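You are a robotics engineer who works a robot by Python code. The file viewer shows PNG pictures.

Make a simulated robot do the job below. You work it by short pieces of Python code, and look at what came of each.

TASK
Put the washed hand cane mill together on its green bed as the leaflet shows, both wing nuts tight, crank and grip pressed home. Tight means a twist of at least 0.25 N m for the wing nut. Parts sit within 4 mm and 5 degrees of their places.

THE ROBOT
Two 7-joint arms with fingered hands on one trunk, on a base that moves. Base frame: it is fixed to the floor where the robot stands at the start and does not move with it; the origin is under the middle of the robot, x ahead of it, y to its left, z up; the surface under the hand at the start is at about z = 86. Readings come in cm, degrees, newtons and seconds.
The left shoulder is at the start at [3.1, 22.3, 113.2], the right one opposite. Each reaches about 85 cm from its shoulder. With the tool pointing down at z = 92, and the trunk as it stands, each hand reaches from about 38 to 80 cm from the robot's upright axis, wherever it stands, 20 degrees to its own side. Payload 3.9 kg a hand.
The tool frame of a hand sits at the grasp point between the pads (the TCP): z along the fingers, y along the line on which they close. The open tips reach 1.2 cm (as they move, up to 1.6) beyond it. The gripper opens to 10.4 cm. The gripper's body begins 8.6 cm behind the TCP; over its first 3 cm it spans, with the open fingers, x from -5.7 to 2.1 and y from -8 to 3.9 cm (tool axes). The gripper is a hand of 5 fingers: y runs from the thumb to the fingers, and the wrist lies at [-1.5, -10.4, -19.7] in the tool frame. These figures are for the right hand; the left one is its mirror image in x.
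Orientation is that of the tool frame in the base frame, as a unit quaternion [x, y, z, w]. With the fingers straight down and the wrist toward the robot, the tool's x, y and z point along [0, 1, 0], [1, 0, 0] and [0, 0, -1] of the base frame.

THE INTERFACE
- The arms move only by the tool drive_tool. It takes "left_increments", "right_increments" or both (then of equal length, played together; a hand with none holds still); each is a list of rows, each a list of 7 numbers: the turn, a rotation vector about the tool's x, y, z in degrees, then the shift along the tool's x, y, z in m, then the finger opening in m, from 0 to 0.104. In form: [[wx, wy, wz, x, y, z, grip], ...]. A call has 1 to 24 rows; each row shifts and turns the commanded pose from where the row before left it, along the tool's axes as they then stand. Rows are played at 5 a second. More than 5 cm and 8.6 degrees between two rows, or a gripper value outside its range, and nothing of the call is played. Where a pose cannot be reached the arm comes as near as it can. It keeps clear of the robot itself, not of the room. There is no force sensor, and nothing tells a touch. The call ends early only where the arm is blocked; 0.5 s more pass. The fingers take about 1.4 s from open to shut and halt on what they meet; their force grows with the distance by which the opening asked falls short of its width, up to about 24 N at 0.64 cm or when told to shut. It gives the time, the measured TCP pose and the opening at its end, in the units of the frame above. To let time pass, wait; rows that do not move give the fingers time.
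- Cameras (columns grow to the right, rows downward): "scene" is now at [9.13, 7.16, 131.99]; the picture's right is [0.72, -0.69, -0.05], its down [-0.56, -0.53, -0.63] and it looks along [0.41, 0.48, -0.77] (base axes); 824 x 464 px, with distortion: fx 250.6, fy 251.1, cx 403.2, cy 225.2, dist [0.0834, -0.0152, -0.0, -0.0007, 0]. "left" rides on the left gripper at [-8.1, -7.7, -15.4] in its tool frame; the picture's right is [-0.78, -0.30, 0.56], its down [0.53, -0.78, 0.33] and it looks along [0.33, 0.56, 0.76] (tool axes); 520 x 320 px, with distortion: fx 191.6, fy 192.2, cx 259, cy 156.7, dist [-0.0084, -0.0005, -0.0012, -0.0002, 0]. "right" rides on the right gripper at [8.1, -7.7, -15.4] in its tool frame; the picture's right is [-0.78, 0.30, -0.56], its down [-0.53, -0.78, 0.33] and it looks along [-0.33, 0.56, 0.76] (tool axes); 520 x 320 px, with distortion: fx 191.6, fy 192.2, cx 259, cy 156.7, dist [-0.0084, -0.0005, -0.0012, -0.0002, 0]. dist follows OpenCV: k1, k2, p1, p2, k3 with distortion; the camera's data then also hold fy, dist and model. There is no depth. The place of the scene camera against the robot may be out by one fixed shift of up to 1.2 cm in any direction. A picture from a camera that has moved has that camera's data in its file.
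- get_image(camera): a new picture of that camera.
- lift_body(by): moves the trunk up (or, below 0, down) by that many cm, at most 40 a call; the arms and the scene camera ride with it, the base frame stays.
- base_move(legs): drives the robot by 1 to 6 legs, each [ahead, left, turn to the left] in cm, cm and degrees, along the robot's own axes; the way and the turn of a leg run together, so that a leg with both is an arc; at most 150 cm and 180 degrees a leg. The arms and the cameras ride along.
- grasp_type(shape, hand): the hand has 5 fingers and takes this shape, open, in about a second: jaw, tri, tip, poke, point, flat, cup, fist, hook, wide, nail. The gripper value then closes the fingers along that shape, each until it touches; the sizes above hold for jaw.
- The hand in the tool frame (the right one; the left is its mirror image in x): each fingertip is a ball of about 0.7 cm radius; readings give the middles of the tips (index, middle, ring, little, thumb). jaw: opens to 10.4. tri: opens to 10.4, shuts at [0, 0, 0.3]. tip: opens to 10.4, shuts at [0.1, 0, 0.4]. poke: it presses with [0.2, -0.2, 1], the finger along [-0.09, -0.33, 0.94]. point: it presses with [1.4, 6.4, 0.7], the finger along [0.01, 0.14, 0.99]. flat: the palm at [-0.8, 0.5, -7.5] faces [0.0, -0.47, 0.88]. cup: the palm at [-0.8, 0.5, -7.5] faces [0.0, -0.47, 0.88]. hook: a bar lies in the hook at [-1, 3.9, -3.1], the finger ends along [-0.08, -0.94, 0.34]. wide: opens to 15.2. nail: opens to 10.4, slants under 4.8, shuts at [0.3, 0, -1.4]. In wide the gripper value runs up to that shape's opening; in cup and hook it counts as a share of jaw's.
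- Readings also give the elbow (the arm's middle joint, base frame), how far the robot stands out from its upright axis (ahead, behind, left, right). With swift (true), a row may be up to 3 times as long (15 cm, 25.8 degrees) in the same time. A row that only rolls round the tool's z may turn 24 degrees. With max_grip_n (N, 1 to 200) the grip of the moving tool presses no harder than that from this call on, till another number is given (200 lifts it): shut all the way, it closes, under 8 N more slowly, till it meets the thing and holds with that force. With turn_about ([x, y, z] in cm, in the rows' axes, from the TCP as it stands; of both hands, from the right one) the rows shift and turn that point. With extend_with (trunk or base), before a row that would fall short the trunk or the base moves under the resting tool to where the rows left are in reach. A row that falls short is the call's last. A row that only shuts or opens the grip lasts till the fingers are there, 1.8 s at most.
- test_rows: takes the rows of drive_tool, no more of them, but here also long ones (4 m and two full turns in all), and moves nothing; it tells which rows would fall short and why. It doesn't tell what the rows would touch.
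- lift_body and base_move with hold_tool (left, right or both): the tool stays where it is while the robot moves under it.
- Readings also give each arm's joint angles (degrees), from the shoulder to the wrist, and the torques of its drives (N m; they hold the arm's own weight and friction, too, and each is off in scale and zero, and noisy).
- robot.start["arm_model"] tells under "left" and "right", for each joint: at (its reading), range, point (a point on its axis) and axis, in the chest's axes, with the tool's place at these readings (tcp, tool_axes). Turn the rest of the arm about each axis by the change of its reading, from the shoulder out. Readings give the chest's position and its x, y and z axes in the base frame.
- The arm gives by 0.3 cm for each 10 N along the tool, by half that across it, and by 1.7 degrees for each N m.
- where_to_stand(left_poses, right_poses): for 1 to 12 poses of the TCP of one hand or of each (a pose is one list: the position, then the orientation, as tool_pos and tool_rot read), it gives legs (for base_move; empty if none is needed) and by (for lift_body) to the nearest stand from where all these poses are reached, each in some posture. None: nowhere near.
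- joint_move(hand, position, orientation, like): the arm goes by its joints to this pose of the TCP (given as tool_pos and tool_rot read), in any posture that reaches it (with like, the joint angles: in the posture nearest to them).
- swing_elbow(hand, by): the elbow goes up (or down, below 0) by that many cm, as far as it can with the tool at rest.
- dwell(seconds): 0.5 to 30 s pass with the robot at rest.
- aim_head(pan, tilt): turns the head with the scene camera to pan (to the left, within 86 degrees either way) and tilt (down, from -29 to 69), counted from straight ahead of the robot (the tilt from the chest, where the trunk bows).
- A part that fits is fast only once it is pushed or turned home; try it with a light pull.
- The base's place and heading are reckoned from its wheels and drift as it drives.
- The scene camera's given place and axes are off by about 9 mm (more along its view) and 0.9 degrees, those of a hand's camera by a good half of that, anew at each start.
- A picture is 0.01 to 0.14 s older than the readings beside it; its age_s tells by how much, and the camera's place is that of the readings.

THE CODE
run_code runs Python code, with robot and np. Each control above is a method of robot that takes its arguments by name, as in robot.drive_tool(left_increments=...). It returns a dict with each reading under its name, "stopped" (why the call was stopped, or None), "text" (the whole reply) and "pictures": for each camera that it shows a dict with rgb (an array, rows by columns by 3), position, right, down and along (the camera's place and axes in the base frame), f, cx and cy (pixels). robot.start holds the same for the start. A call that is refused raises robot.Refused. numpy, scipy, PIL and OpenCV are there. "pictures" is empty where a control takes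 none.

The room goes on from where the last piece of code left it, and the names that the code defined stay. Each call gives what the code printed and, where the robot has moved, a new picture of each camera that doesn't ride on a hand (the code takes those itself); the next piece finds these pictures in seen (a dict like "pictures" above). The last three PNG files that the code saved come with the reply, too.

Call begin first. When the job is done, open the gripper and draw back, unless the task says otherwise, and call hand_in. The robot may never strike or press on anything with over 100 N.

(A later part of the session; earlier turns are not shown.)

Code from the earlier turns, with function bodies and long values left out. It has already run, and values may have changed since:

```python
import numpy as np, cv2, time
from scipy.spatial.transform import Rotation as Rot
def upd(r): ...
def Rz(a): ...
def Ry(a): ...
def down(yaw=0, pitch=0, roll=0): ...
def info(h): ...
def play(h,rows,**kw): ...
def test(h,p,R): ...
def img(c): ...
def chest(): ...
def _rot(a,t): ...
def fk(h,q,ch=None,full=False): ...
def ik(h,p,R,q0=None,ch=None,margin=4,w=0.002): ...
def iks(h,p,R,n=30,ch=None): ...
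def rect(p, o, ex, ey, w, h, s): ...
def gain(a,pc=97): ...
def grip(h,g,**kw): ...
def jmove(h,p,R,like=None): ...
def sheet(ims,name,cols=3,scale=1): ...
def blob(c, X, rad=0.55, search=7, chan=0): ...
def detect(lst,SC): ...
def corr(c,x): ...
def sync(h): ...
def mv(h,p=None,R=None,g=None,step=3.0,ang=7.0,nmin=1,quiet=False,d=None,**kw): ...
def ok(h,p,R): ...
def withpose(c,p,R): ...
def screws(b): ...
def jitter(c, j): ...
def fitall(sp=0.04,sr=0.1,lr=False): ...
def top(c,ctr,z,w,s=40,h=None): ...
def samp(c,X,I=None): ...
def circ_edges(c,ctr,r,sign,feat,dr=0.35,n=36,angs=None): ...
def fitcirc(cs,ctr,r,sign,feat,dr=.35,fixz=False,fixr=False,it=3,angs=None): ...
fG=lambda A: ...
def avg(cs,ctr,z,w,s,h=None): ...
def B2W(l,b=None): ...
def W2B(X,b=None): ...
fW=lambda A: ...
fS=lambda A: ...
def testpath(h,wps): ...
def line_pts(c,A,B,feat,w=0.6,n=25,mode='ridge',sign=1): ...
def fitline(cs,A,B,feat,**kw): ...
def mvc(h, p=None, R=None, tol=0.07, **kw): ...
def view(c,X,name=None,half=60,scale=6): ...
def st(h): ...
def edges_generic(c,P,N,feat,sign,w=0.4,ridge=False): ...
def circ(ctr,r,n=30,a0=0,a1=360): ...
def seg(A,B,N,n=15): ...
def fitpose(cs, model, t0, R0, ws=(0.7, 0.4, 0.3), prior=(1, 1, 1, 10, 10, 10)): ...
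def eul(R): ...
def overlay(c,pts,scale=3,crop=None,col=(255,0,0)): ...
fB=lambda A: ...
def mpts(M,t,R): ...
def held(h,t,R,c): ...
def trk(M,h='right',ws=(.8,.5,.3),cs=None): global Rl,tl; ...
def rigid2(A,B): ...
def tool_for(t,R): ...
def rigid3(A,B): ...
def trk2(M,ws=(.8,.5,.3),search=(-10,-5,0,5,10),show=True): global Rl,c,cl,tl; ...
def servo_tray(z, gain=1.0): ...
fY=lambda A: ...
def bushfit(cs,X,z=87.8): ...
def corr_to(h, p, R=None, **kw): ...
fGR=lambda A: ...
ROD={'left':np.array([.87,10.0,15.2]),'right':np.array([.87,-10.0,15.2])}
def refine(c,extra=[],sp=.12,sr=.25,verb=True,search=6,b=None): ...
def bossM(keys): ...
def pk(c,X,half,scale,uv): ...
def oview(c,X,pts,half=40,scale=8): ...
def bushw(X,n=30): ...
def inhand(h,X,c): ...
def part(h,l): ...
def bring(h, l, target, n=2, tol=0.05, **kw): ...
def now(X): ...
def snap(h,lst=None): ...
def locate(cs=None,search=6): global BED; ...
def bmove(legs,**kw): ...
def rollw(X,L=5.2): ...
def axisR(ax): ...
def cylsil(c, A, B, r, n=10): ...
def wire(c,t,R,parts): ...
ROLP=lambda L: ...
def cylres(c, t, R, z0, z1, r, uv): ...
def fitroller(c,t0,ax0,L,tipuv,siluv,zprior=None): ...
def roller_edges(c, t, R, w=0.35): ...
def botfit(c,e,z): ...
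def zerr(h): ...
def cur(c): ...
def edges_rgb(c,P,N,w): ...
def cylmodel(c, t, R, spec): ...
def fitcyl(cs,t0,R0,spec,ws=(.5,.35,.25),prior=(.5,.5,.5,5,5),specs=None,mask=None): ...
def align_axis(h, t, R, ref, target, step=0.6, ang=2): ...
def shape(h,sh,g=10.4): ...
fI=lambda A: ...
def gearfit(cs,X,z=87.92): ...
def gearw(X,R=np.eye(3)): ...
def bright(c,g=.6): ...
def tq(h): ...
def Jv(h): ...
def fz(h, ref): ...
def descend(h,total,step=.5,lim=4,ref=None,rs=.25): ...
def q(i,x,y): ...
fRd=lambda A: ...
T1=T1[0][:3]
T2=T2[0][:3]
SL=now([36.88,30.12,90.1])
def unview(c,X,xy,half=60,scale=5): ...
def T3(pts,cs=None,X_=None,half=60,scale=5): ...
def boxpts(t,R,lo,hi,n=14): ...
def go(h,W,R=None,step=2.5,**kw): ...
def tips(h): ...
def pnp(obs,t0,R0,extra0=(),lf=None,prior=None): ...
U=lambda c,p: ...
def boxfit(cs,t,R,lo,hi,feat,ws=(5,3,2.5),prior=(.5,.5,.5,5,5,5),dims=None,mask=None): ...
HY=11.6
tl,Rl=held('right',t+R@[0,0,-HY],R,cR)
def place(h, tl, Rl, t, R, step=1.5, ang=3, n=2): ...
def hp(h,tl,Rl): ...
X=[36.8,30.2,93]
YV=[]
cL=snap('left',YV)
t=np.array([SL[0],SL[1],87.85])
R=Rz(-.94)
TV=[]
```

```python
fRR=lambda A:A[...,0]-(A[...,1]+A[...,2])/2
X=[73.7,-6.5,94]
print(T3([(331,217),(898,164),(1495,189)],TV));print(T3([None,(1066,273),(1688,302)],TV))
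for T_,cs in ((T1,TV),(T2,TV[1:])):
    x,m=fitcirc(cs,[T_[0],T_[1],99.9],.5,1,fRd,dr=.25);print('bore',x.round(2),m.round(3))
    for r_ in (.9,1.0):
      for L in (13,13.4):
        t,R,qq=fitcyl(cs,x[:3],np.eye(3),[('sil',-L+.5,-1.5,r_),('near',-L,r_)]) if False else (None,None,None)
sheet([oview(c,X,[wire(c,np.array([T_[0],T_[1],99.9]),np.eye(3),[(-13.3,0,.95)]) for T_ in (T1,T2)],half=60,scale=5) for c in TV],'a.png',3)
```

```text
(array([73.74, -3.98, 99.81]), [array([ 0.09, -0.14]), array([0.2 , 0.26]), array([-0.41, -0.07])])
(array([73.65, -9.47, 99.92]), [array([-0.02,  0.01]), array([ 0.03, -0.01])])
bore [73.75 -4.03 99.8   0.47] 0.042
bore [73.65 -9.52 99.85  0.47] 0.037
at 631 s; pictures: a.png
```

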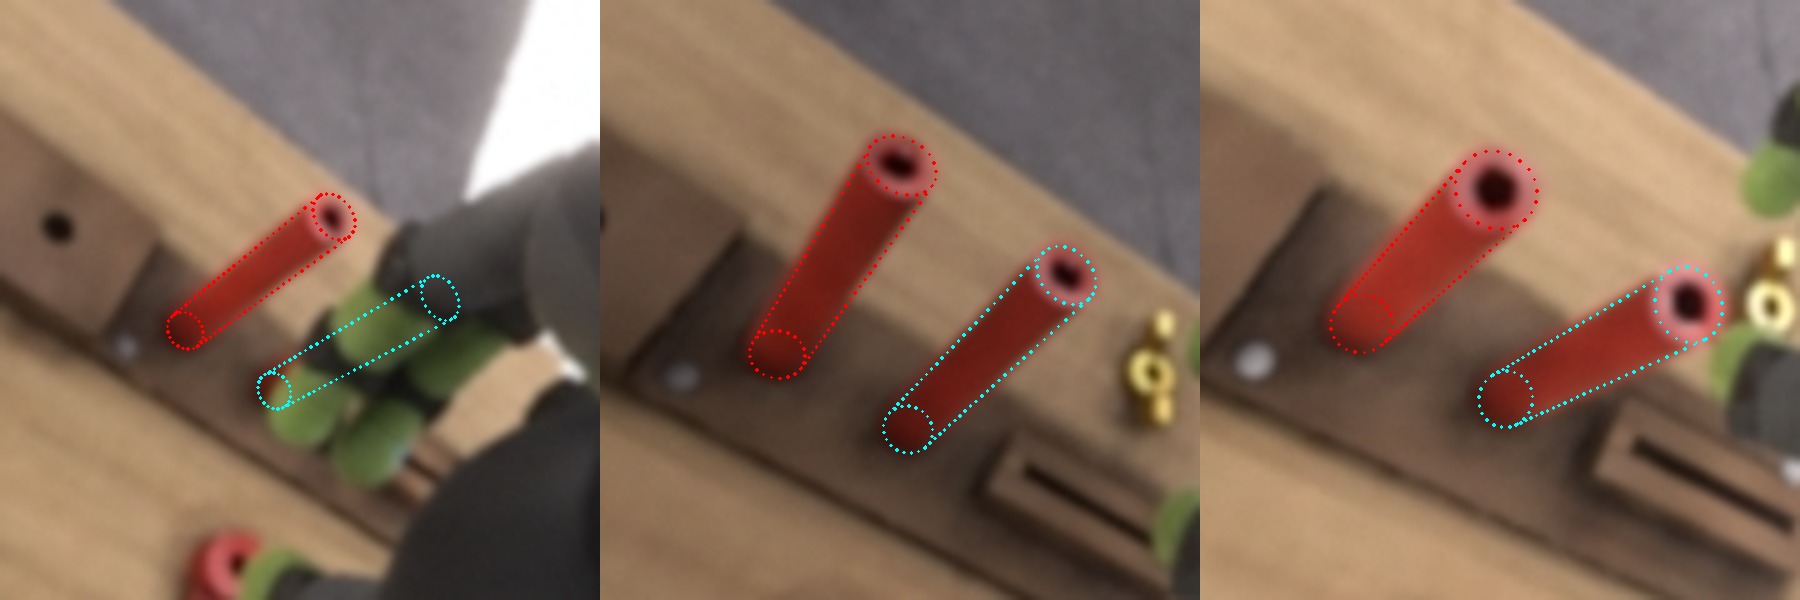

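```python
RODL,RODR=[B2W(ROD[k]) for k in ROD];print(list(ROD),RODL.round(2),RODR.round(2))
if RODL[1]<RODR[1]: RODL,RODR=RODR,RODL
T1=np.array([73.75,-4.03,99.85]);T2=np.array([73.65,-9.52,99.85])
R=down(0,0)
print([ok('right',p,R) for p in ([*T1[:2],98.5],[*T1[:2],112],[*RODL[:2],116],[*RODL[:2],99.5],[*RODR[:2],116],[*RODR[:2],99.5])])
go('right',[[*T1[:2],104]],R,g=3.8)
mv('right',[*T1[:2],98.7],step=1.2,quiet=True);bring('right',np.zeros(3),np.array([*T1[:2],98.6]))
c0=snap('right')
grip('right',0,max_grip_n=14);upd(robot.dwell(seconds=.8));print(info('right'));tips('right')
c1=snap('right')
ref=tq('right');mv('right',d=[0,0,1.5],step=.5);print('F',fz('right',ref));tips('right')
c2=snap('right')
sheet([view(c,[73.7,-4,95],half=60,scale=5) for c in (c0,c1,c2)],'a.png',3)
```

```text
['left', 'right'] [ 46.51  42.51 103.2 ] [ 46.18  22.52 103.2 ]
[True, True, True, True, True, True]
1 every row is in reach
right p=[ 73.99  -3.98 103.87] yaw,pitch,roll=[-0.1 -0.4  0.3] g=3.74 q=[90.5, 42.5, -96.7, 62.5, 78.0, -50.4, 26.6] elbow=[ 35. -14. 127.]
at [73.61 -4.11 98.69] off [-0.14 -0.08  0.09]
right p=[73.62 -4.1  98.7 ] yaw,pitch,roll=[ 0.  -0.3  0.4] g=1.0 q=[85.4, 41.9, -98.1, 61.1, 76.1, -44.4, 28.1] elbow=[ 35. -14. 125.]
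[[0.86, 1.58, 0.35], [-1.0, 0.7, 0.29], [-2.54, -0.79, -6.29], [-3.53, -0.68, -6.87], [-0.16, -1.27, 0.34]]
right p=[ 73.59  -4.14 100.19] yaw,pitch,roll=[ 0.  -0.3  0.4] g=1.0 q=[86.7, 42.5, -97.6, 62.3, 76.1, -46.2, 28.1] elbow=[ 35. -15. 125.] err [ 0.02  0.05 -0.06] [0.4 0.3 0. ]
F -1.1832766161676904
[[0.86, 1.58, 0.35], [-1.03, 0.55, 0.16], [-2.52, -0.38, -6.6], [-3.72, -0.63, -7.01], [-0.11, -1.21, 0.17]]
at 639 s; pictures: scene, a.png
```

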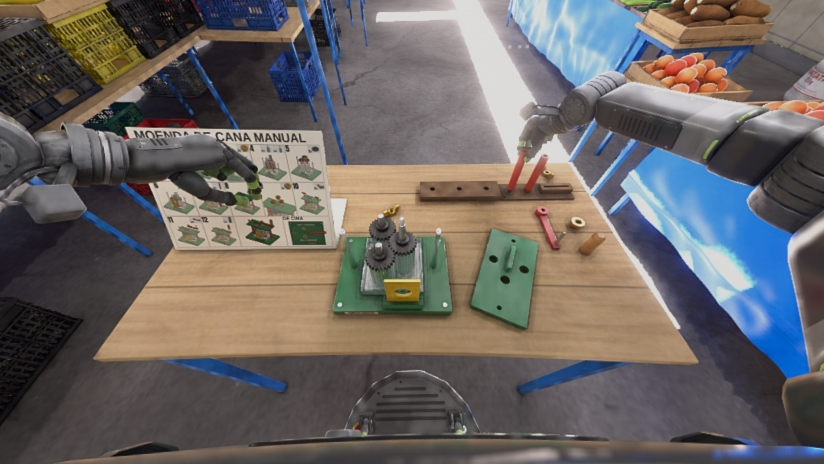

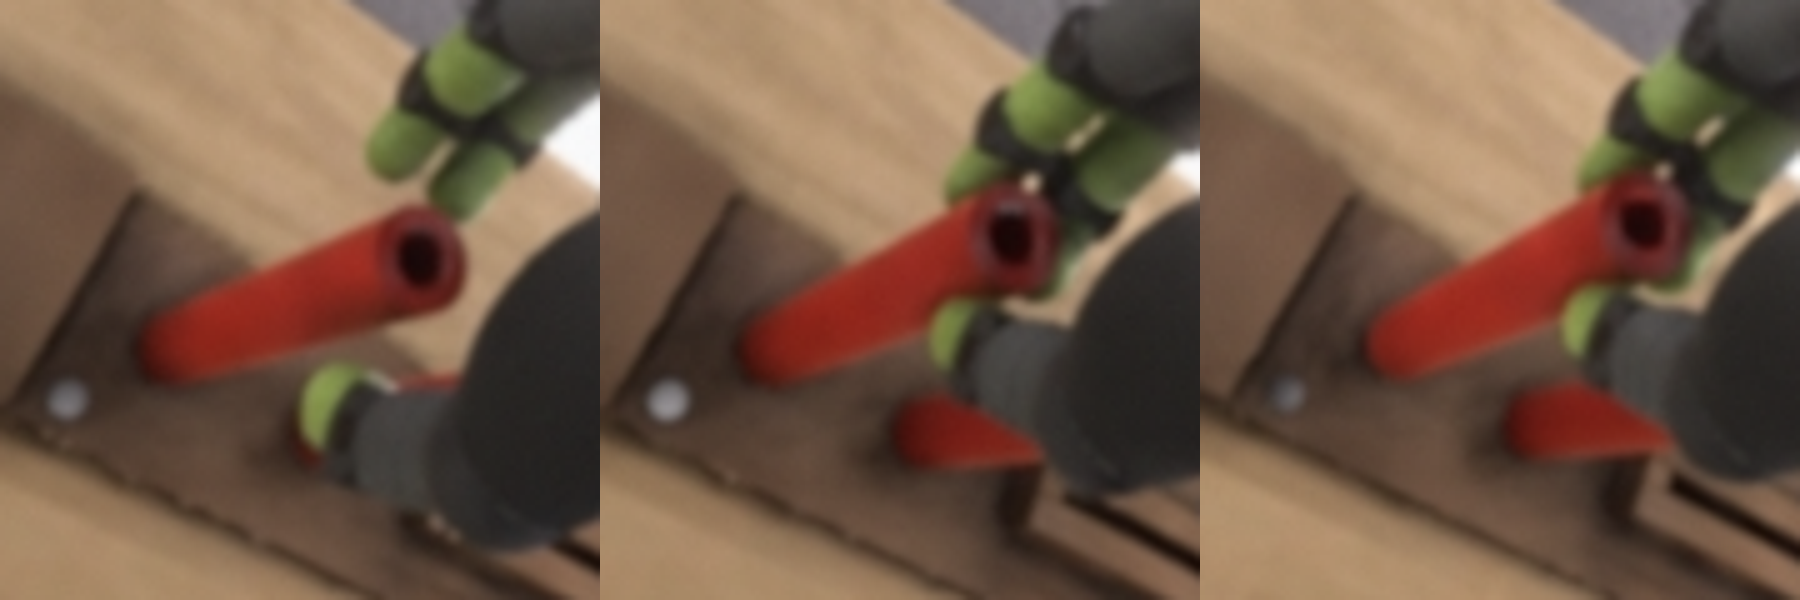

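```python
mv('right',d=[0,0,3],step=.6);print('F',fz('right',ref));tips('right')
c0=snap('right')
upd(robot.dwell(seconds=2));tips('right');c1=snap('right');c2=img('scene')
sheet([view(c,[73.7,-4,98],half=60,scale=5) for c in (c0,c1)]+[view(c2,[73.7,-4,96],half=37.5,scale=8) if False else view(c2,[73.7,-4,96],half=30,scale=10)],'a.png',3)
```

```text
right p=[ 73.68  -4.19 103.12] yaw,pitch,roll=[ 0.  -0.3  0.4] g=0.96 q=[89.1, 43.1, -96.2, 63.1, 76.9, -49.7, 27.1] elbow=[ 34. -15. 126.] err [ 0.11 -0.   -0.13] [0.4 0.3 0. ]
F -1.242100475937198
[[0.9, 1.74, 0.4], [-0.91, 0.74, 0.32], [-2.52, -0.38, -6.6], [-3.72, -0.63, -7.01], [0.01, -1.16, 0.24]]
[[0.74, 1.73, 0.52], [-0.93, 0.76, 0.43], [-2.52, -0.38, -6.6], [-3.72, -0.63, -7.01], [-0.01, -1.21, 0.24]]
at 642 s; pictures: scene, a.png
```

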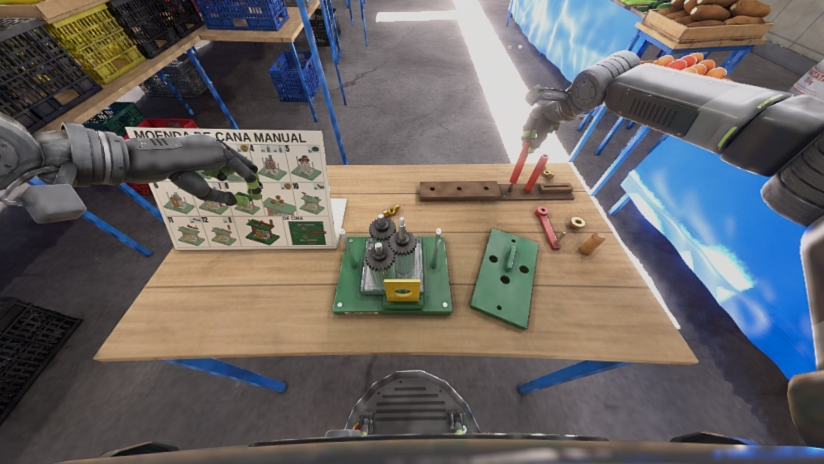

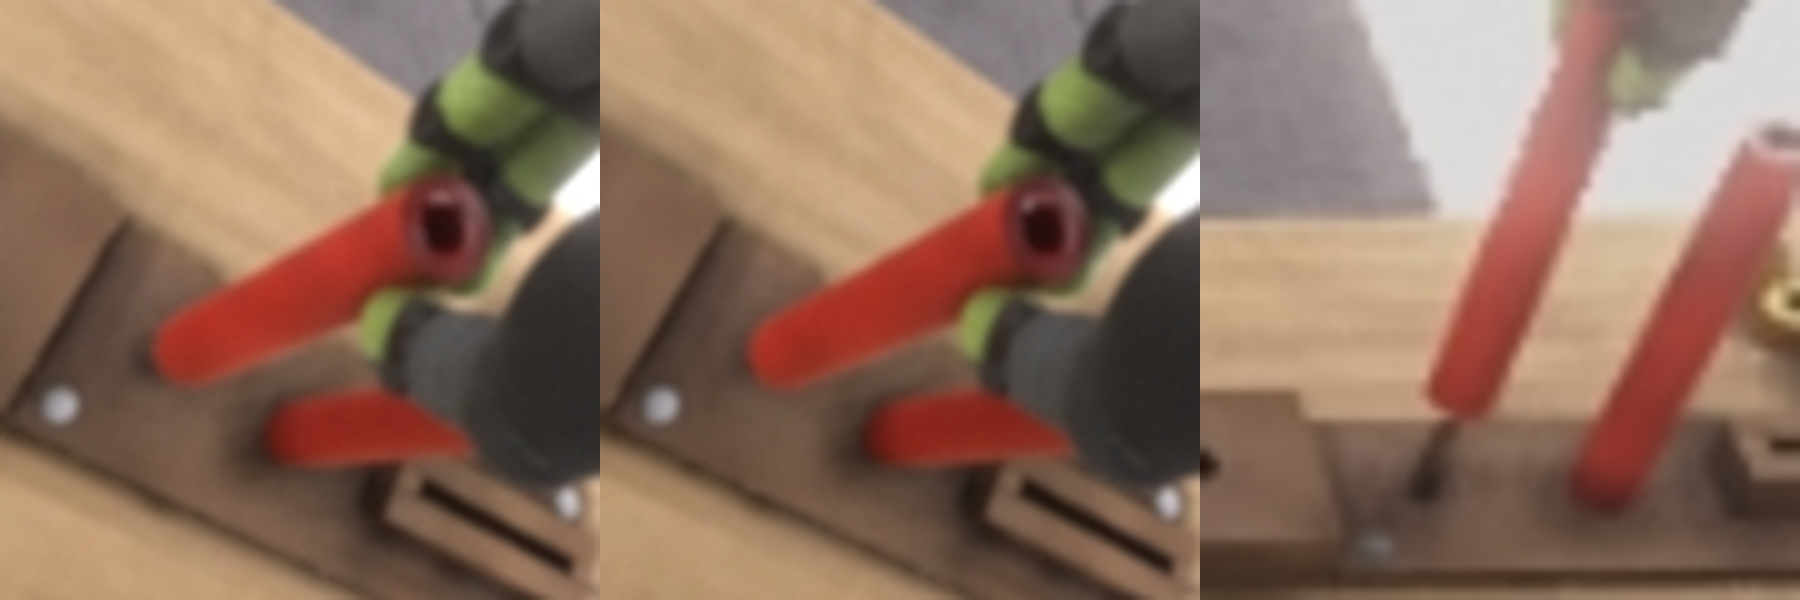

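```python
print(cL['position'].round(1))
go('left',[[43,66,109]],down(-50,15))
mv('right',d=[0,0,5],step=1.0);tips('right')
go('right',[[73,-4,114],[60,10,120],[53,30,122],[47.5,42.5,121],[*RODL[:2],117.5]],down(0,0),step=2.5);tips('right')
TV=[];cR=snap('right',TV);cL=snap('left',TV);print(cL['position'].round(1),cR['position'].round(1))
X=RODL+[0,0,6]
sheet([view(c,X,half=70,scale=6) for c in TV],'a.png',2)
```

```text
[ 32.4  58.6 126.9]
1 every row is in reach
left p=[ 42.87  66.08 109.03] yaw,pitch,roll=[-49.6  15.4  -0.2] g=0.65 q=[57.1, 102.0, -64.5, 114.0, 136.5, -44.0, -58.7] elbow=[  5.  83. 130.]
right p=[ 73.53  -4.17 108.3 ] yaw,pitch,roll=[-0.2 -0.3  0.4] g=0.84 q=[95.5, 43.3, -97.1, 63.6, 80.4, -54.6, 25.5] elbow=[ 34. -14. 129.] err [-0.04  0.02  0.05] [ 0.4  0.3 -0.2]
[[0.86, 1.57, 0.52], [-0.93, 0.76, 0.43], [-2.52, -0.38, -6.6], [-3.72, -0.63, -7.01], [-0.01, -1.21, 0.24]]
7 every row is in reach
right p=[ 46.6   42.45 117.67] yaw,pitch,roll=[ 0.  -0.2  0.3] g=0.71 q=[113.4, -3.3, -92.3, 96.3, 76.5, -89.9, 100.6] elbow=[ 39.  10. 140.]
[[0.98, 1.64, 0.43], [-0.9, 0.71, 0.45], [-2.52, -0.38, -6.6], [-3.72, -0.63, -7.01], [-0.11, -1.21, 0.3]]
[ 29.7  69.7 121.9] [ 39.2  50.  133.5]
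at 654 s; pictures: scene, a.png
```

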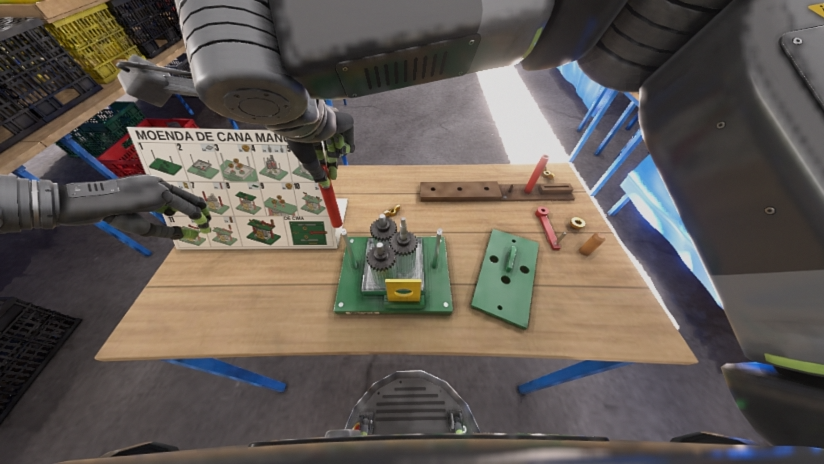

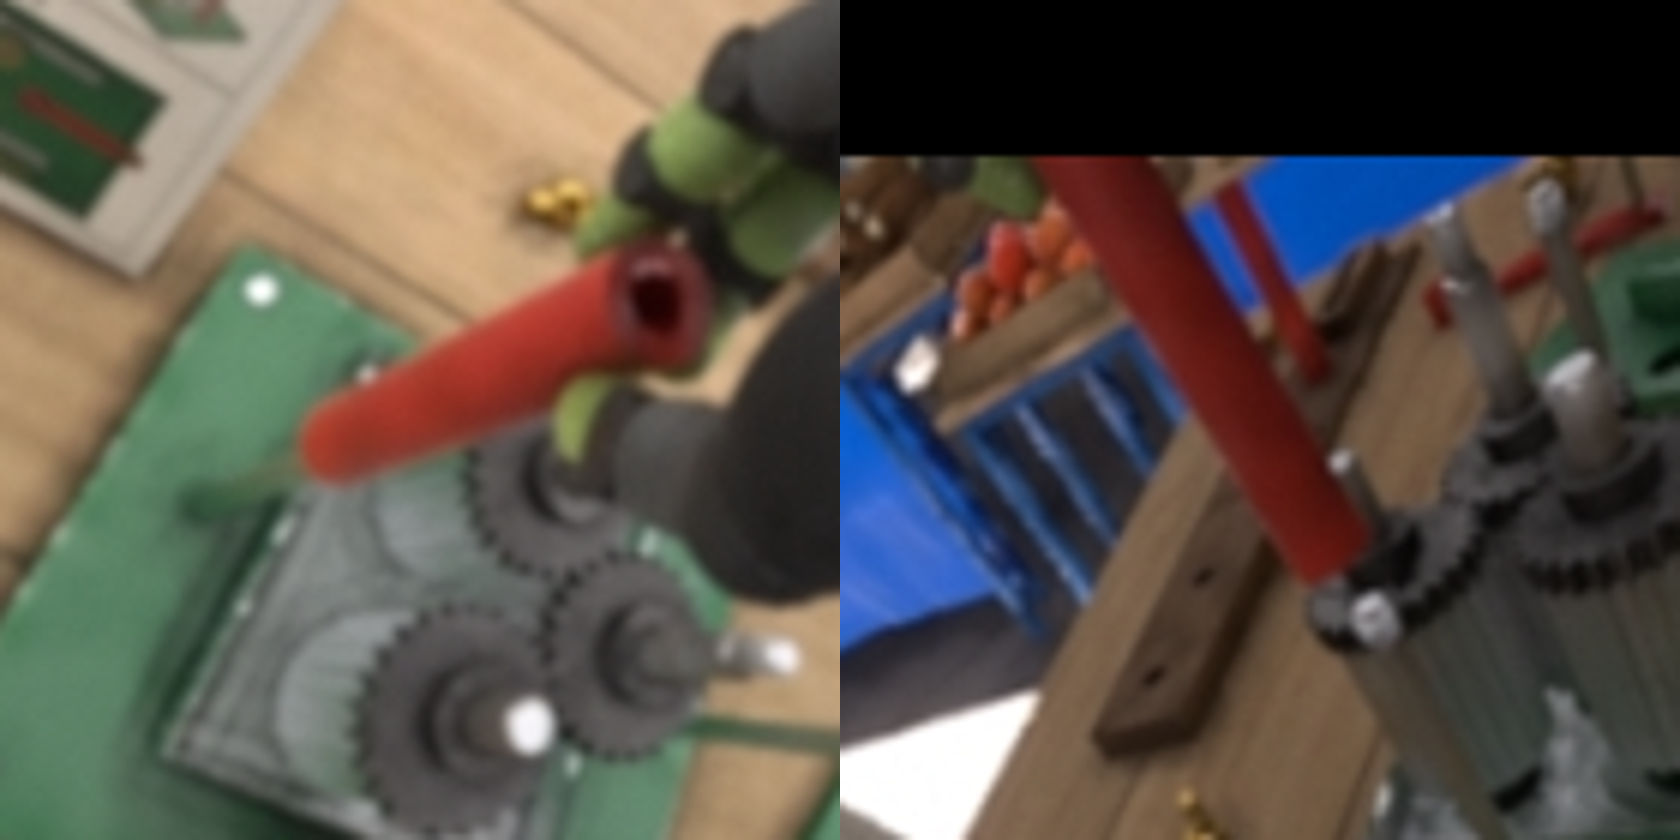

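```python
def tubefit(cs,h,tl,Rl,L=13.3,r=.95):
    p,Rh=cs[0]['tp'],cs[0]['tR'];t=p+Rh@tl;R=Rh@Rl
    specs=[[('sil',.4,8,r),('near',0,r),('top',L,.5)] if c['h']==h else [('sil',.4,10,r),('near',0,r)] for c in cs]
    return fitcyl(cs,t,R,None,ws=(.7,.45,.3,.25),specs=specs,prior=(1,1,.5,8,8))
p,Rh=cR['tp'],cR['tR']
tl,Rl=held('right',p+[.2,.45,-12.05],np.eye(3),cR)
t,R,qq=tubefit(TV,'right',tl,Rl);print(t.round(2),R[:,2].round(3),qq)
sheet([oview(c,RODL+[0,0,4],[wire(c,t,R,[(0,13.3,.95)]),wire(c,RODL,np.eye(3),[(-15.2,0,.4)])],half=55,scale=8) for c in TV],'a.png',2)
```

```text
[ 46.26  43.16 105.42] [ 0.06 -0.03  1.  ] ([60, 48], np.float64(0.35))
at 654 s; pictures: a.png
```

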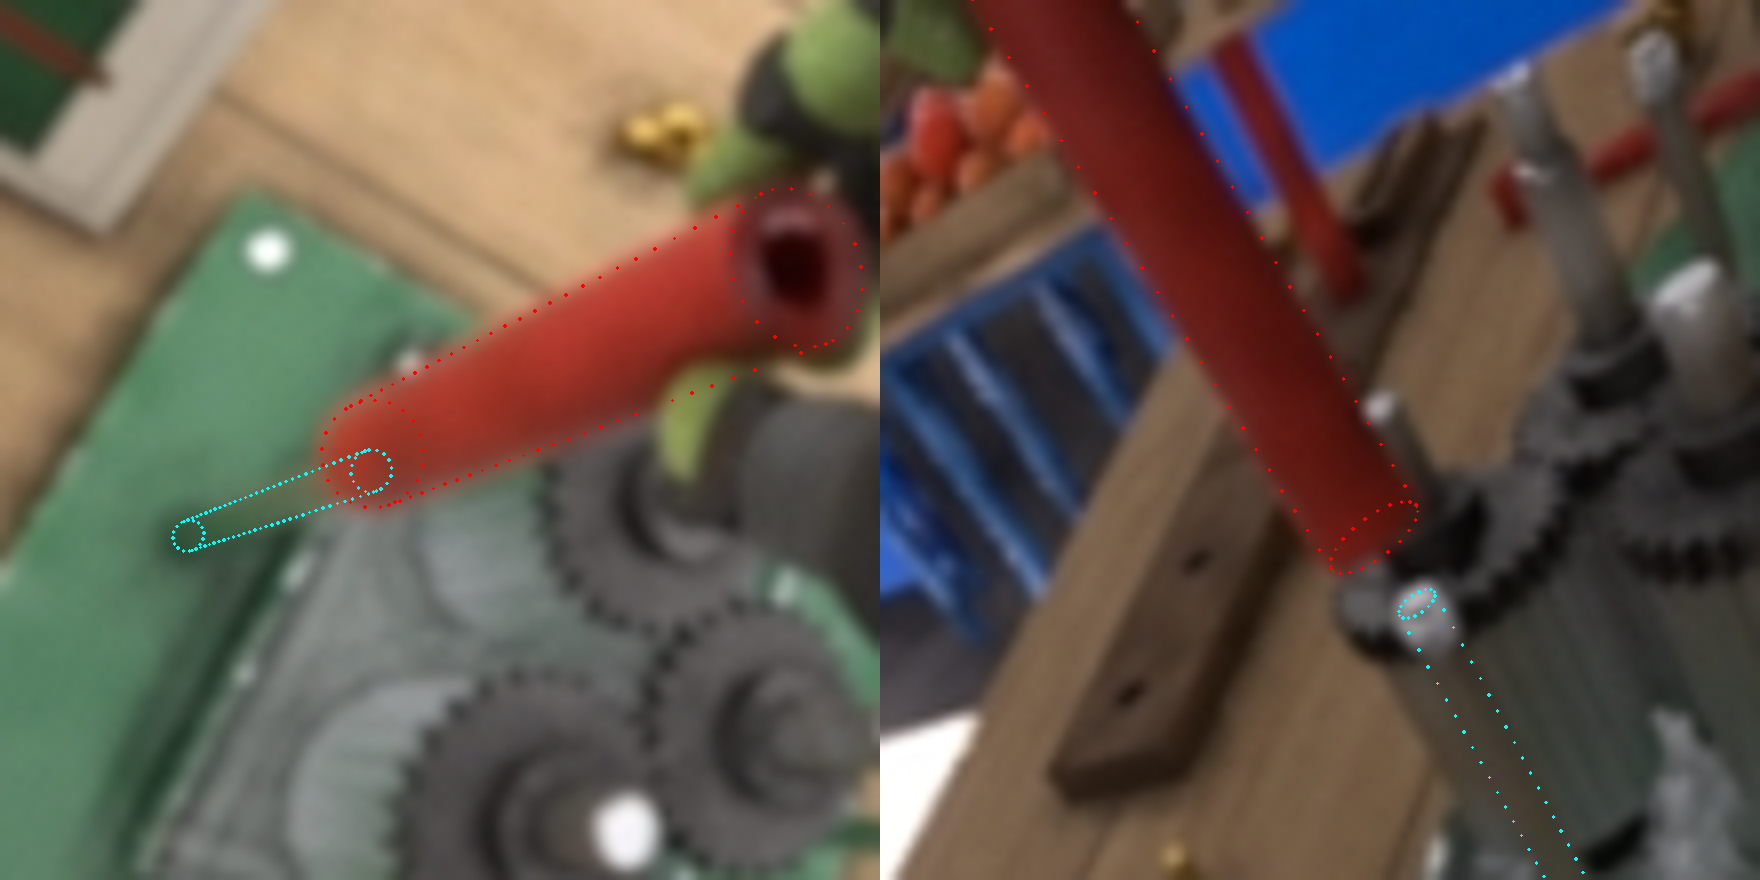

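```python
tl,Rl=held('right',t,R,cR)
t,R,qq=tubefit(TV,'right',tl,Rl,r=1.0);print(t.round(2),R[:,2].round(3),qq)
def upright(R):
    ax=np.cross(R[:,2],[0,0,1]);return Rot.from_rotvec(ax/np.linalg.norm(ax)*np.arcsin(np.linalg.norm(ax))).as_matrix()@R
tl,Rl=held('right',t,R,cR)
place('right',tl,Rl,RODL+[0,0,.9],upright(R))
TV=[];cR=snap('right',TV);cL=snap('left',TV);print(info('right'))
t,R,qq=tubefit(TV,'right',tl,Rl,r=1.0);print(t.round(2),R[:,2].round(3),qq)
tr,Rr,qq=fitcyl([cL,cR],RODL,np.eye(3),None,specs=[[('sil',-1.,-.2,.5),('far',0,.38),('sil',-10,-3,.5)],[('sil',-14.5,-8,.5)]],prior=(.2,.2,.2,.3,.3));print(tr.round(2),qq)
sheet([oview(c,RODL+[0,0,2],[wire(c,t,R,[(0,13.3,1.)]),wire(c,RODL,np.eye(3),[(-15.2,0,.5)])],half=40,scale=11) for c in TV],'a.png',2)
```

```text
[ 46.31  43.11 105.3 ] [ 0.06 -0.03  1.  ] ([60, 49], np.float64(0.33))
held at [ 46.52  42.54 104.11] off [0.01 0.03 0.01] [ 0.   0.  -0.1]
right p=[ 46.11  42.19 116.49] yaw,pitch,roll=[-0.   3.  -1.1] g=0.71 q=[112.8, -4.2, -93.5, 99.3, 73.0, -91.7, 103.8] elbow=[ 39.  11. 139.]
[ 46.37  42.67 104.3 ] [-0. -0.  1.] ([60, 50], np.float64(0.45))
[ 46.48  42.51 103.39] ([36, 26], np.float64(0.32))
at 655 s; pictures: scene, a.png
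```

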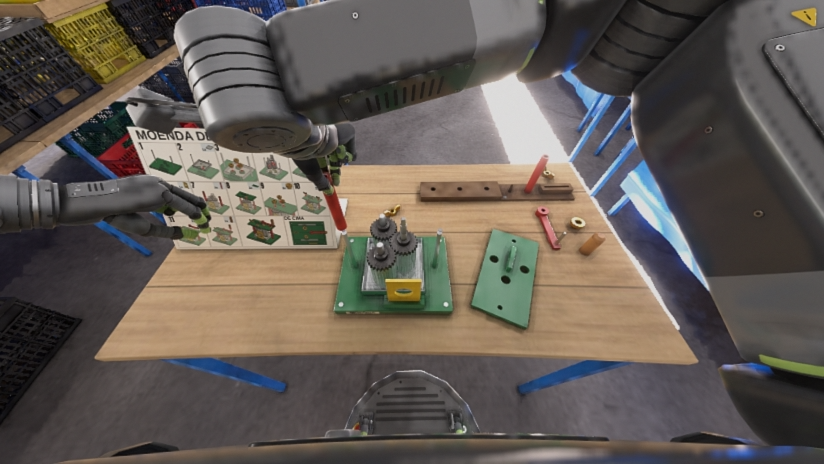

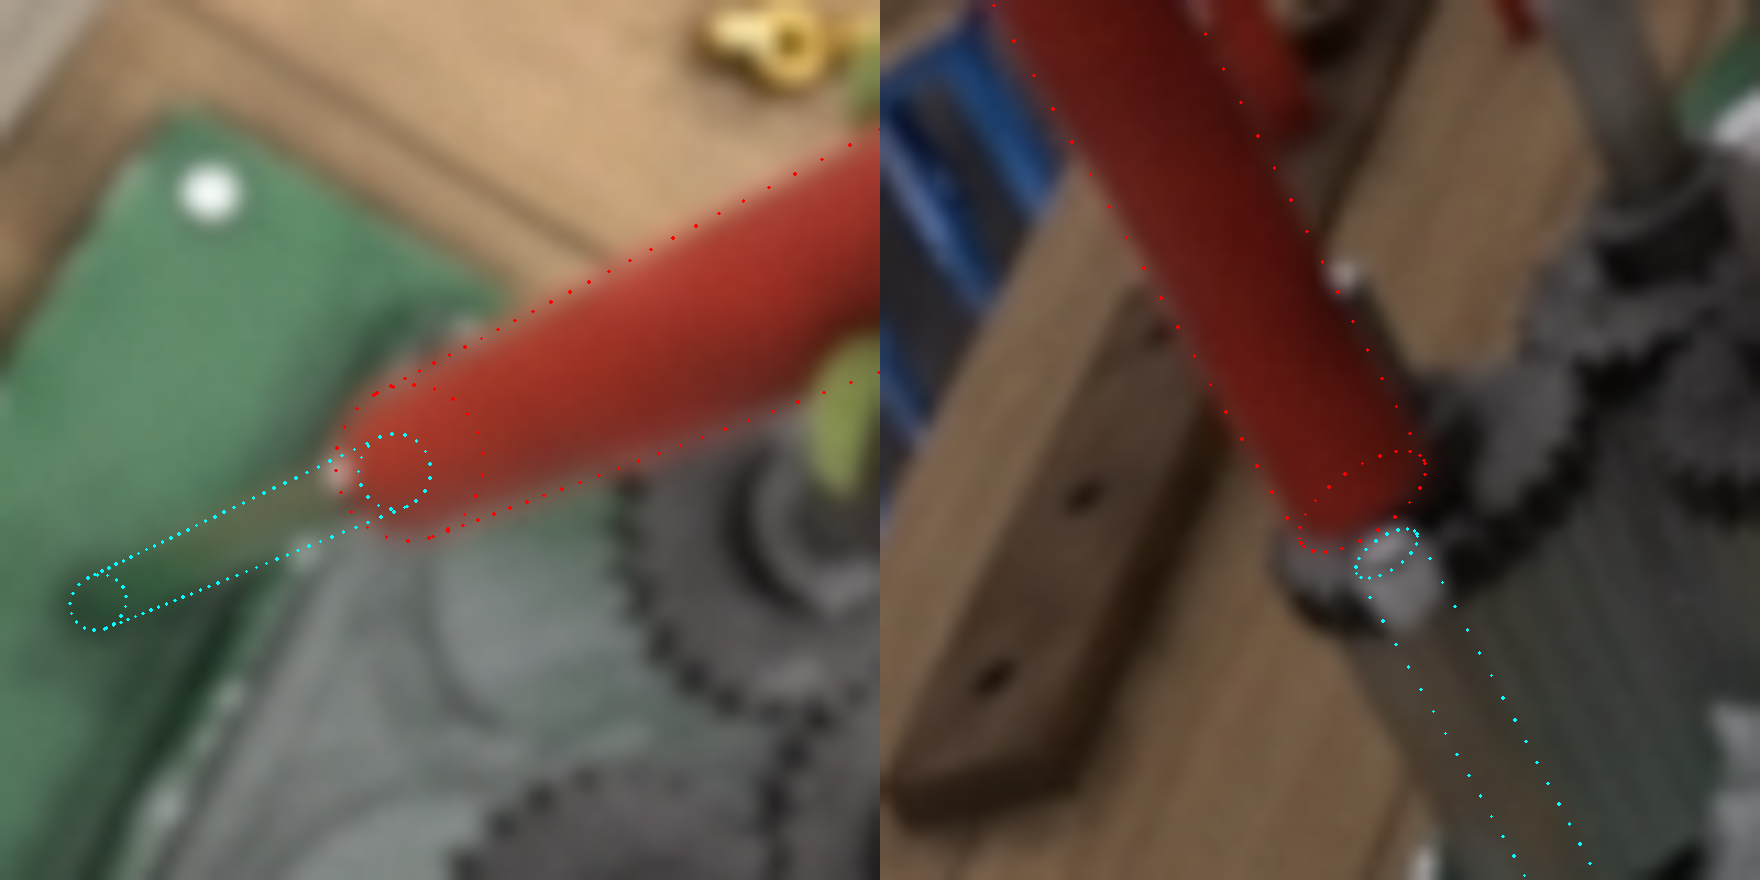

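```python
mv('right',d=[.08,-.12,-.4],quiet=True)
F=descend('right',2.0,step=.4,lim=3)
TV=[];cR=snap('right',TV);cL=snap('left',TV);print(info('right'))
t,R,qq=tubefit(TV,'right',tl,Rl,r=.97);print(t.round(2),R[:,2].round(3),qq)
sheet([oview(c,RODL+[0,0,2],[],half=40,scale=11) for c in TV],'a.png',2)
```

```text
z=115.79 lag=0.15 F=0.4 g=0.71
  z=115.36 lag=0.12 F=0.2 g=0.71
  z=114.86 lag=0.02 F=0.3 g=0.71
  z=114.44 lag=0.00 F=0.0 g=0.71
  z=114.10 lag=0.06 F=0.0 g=0.71
right p=[ 46.17  42.01 114.1 ] yaw,pitch,roll=[-0.   3.1 -1.1] g=0.71 q=[108.9, -4.4, -94.5, 100.5, 69.1, -92.2, 105.4] elbow=[ 39.  11. 138.]
[ 46.49  42.56 101.99] [-0. -0.  1.] ([60, 49], np.float64(0.32))
at 659 s; pictures: scene, a.png
```

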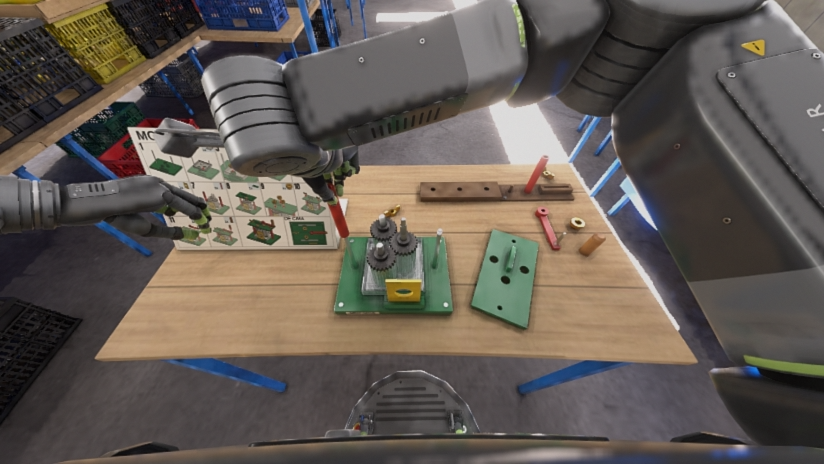

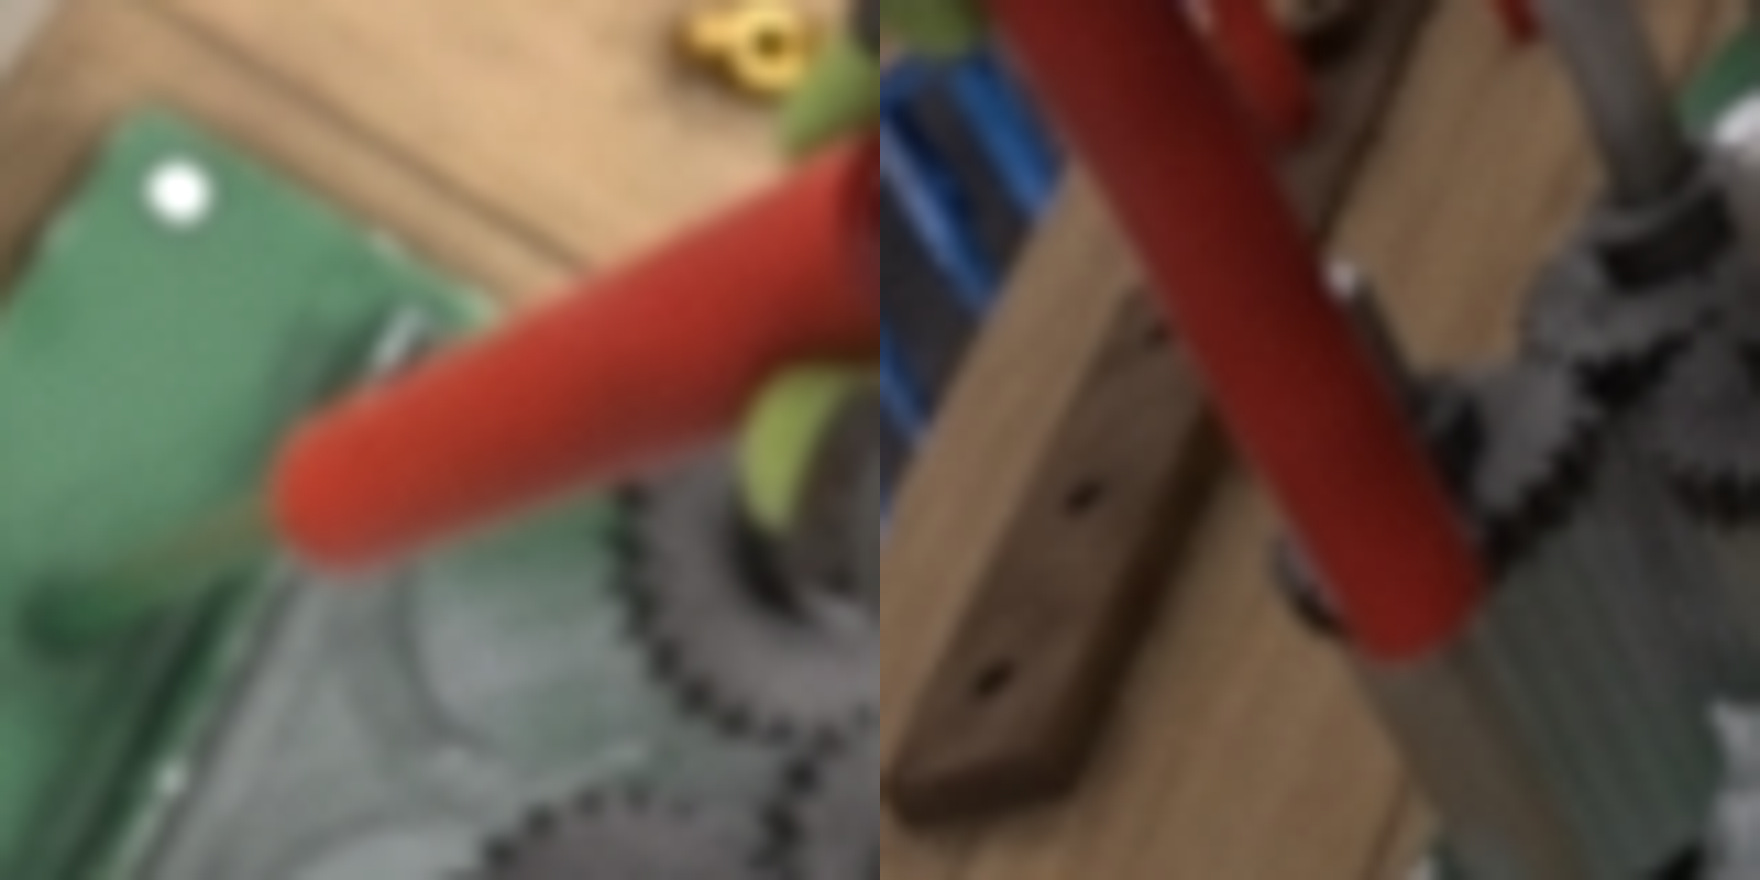

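```python
F=descend('right',12.5,step=2.5,lim=4,rs=.8)
if F<4: F=descend('right',2.4,step=.3,lim=3.5)
TV=[];cR=snap('right',TV);cL=snap('left',TV);print(info('right'));print(hp('right',tl,Rl)[0].round(2))
sheet([oview(c,RODL+[0,0,-7],[],half=60,scale=7) for c in TV],'a.png',2)
```

```text
z=111.60 lag=0.00 F=0.1 g=0.71
  z=109.11 lag=0.01 F=-0.2 g=0.71
  z=106.61 lag=0.01 F=0.3 g=0.69
  z=104.17 lag=0.07 F=0.4 g=0.77
  z=101.60 lag=0.00 F=1.2 g=0.77
  z=101.47 lag=0.17 F=-1.0 g=0.77
  z=101.04 lag=0.04 F=-1.1 g=0.77
  z=100.75 lag=0.05 F=0.3 g=0.78
  z=100.37 lag=-0.03 F=-0.4 g=0.84
  z=100.07 lag=-0.03 F=-0.4 g=0.84
  z=99.81 lag=0.01 F=0.3 g=0.84
  z=99.78 lag=0.28 F=3.5 g=0.85
  z=99.73 lag=0.53 F=6.5 g=0.86
right p=[45.94 42.17 99.73] yaw,pitch,roll=[-0.3  3.5 -0.8] g=0.86 q=[79.1, -4.6, -95.3, 99.8, 39.6, -98.9, 103.3] elbow=[ 41.  11. 121.]
[46.45 42.59 87.36]
at 671 s; pictures: scene, a.png
```

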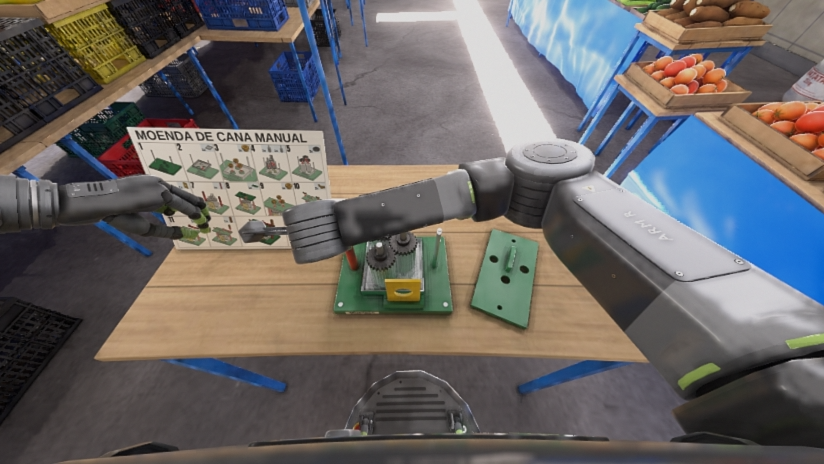

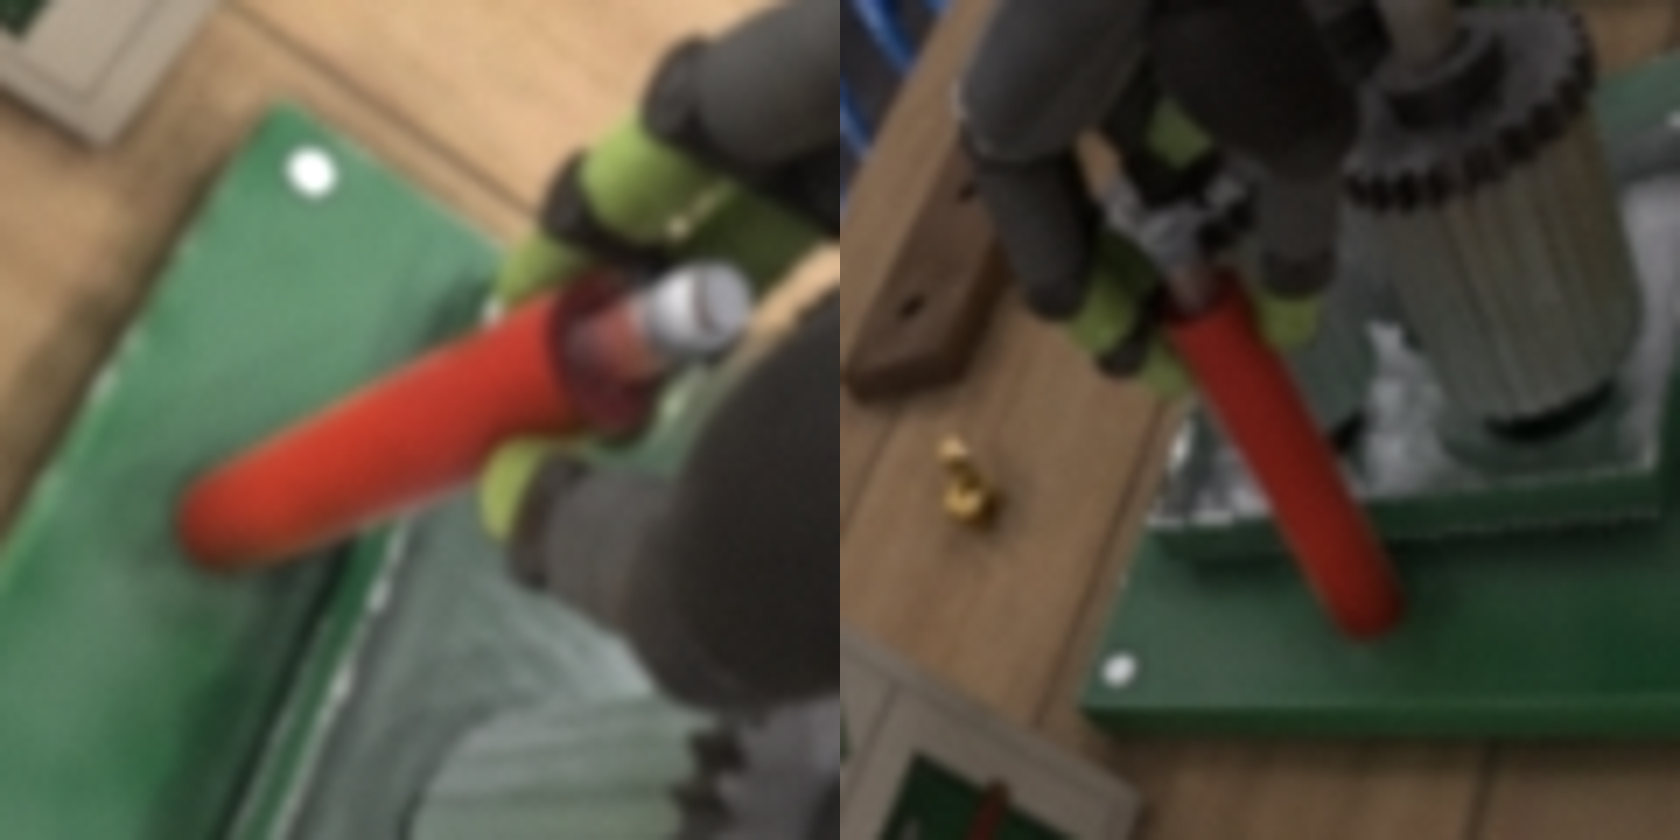

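```python
mv('right',d=[0,0,.4],quiet=True)
grip('right',3.4);upd(robot.dwell(seconds=.6))
mv('right',d=[0,0,6],step=1.2)
go('right',[[47,42,113],[53,28,114],[62,5,112],[72,-9,108]],down(0,0),step=4)
shape('right','tip',3.8)
mv('right',[*T2[:2],104],quiet=True)
c=snap('right');x,m=fitcirc([c],T2,.47,1,fRd,dr=.25,fixz=True);print(x.round(2),m);tips('right')
mv('right',[*T2[:2],98.7],step=1.2,quiet=True);bring('right',np.zeros(3),np.array([*T2[:2],98.6]))
c0=snap('right');x,m=fitcirc([c0],T2,.47,1,fRd,dr=.25,fixz=True);print(x.round(2),m);tips('right')
grip('right',0,max_grip_n=14);upd(robot.dwell(seconds=.8));print(info('right'));tips('right')
c1=snap('right')
ref=tq('right');mv('right',d=[0,0,2.5],step=.6);print('F',fz('right',ref));tips('right')
c2=snap('right')
sheet([view(c,[73.7,-9.5,95],half=60,scale=5) for c in (c0,c1,c2)],'a.png',3)
```

```text
right p=[ 45.94  42.2  105.75] yaw,pitch,roll=[ 0.1  3.1 -0.9] g=3.5 q=[85.7, -4.7, -89.7, 101.5, 47.0, -102.5, 101.4] elbow=[ 41.  11. 124.] err [-0.14  0.09  0.34] [0.5 0.1 0. ]
7 every row is in reach
right p=[ 71.92  -8.89 108.  ] yaw,pitch,roll=[-0.1 -0.3  0.1] g=3.5 q=[90.7, 49.2, -89.7, 65.0, 78.4, -55.9, 19.9] elbow=[ 32. -17. 127.]
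[73.57 -9.5  99.85  0.5 ] 0.029458297213426743
[[0.06, 2.56, 0.4], [-0.96, -0.47, -4.76], [-2.51, -0.77, -5.44], [-3.68, -0.79, -6.24], [0.0, -2.72, 0.34]]
at [73.77 -9.56 98.68] off [ 0.12 -0.04  0.08]
[73.64 -9.52 99.85  0.47] 0.019312393250287108
[[0.06, 2.56, 0.4], [-0.96, -0.47, -4.76], [-2.51, -0.77, -5.44], [-3.68, -0.79, -6.24], [0.0, -2.72, 0.34]]
right p=[73.75 -9.65 98.69] yaw,pitch,roll=[-0.1 -0.3  0.1] g=1.54 q=[80.4, 44.3, -88.2, 54.8, 78.0, -46.1, 15.4] elbow=[ 33. -15. 123.]
[[-0.06, 1.34, 0.44], [-0.92, -0.15, -5.97], [-2.53, -0.61, -6.55], [-3.69, -0.59, -6.99], [0.07, -1.52, 0.28]]
right p=[ 73.78  -9.51 101.29] yaw,pitch,roll=[-0.1 -0.3  0.1] g=1.54 q=[82.6, 44.9, -87.2, 55.9, 78.0, -49.1, 15.3] elbow=[ 33. -15. 124.] err [0.02 0.19 0.03] [ 0.1  0.3 -0.1]
F -0.46050824467688195
[[-0.06, 1.34, 0.44], [-0.92, -0.15, -5.97], [-2.47, -0.45, -6.5], [-3.69, -0.57, -7.12], [0.07, -1.52, 0.28]]
at 693 s; pictures: scene, a.png
```

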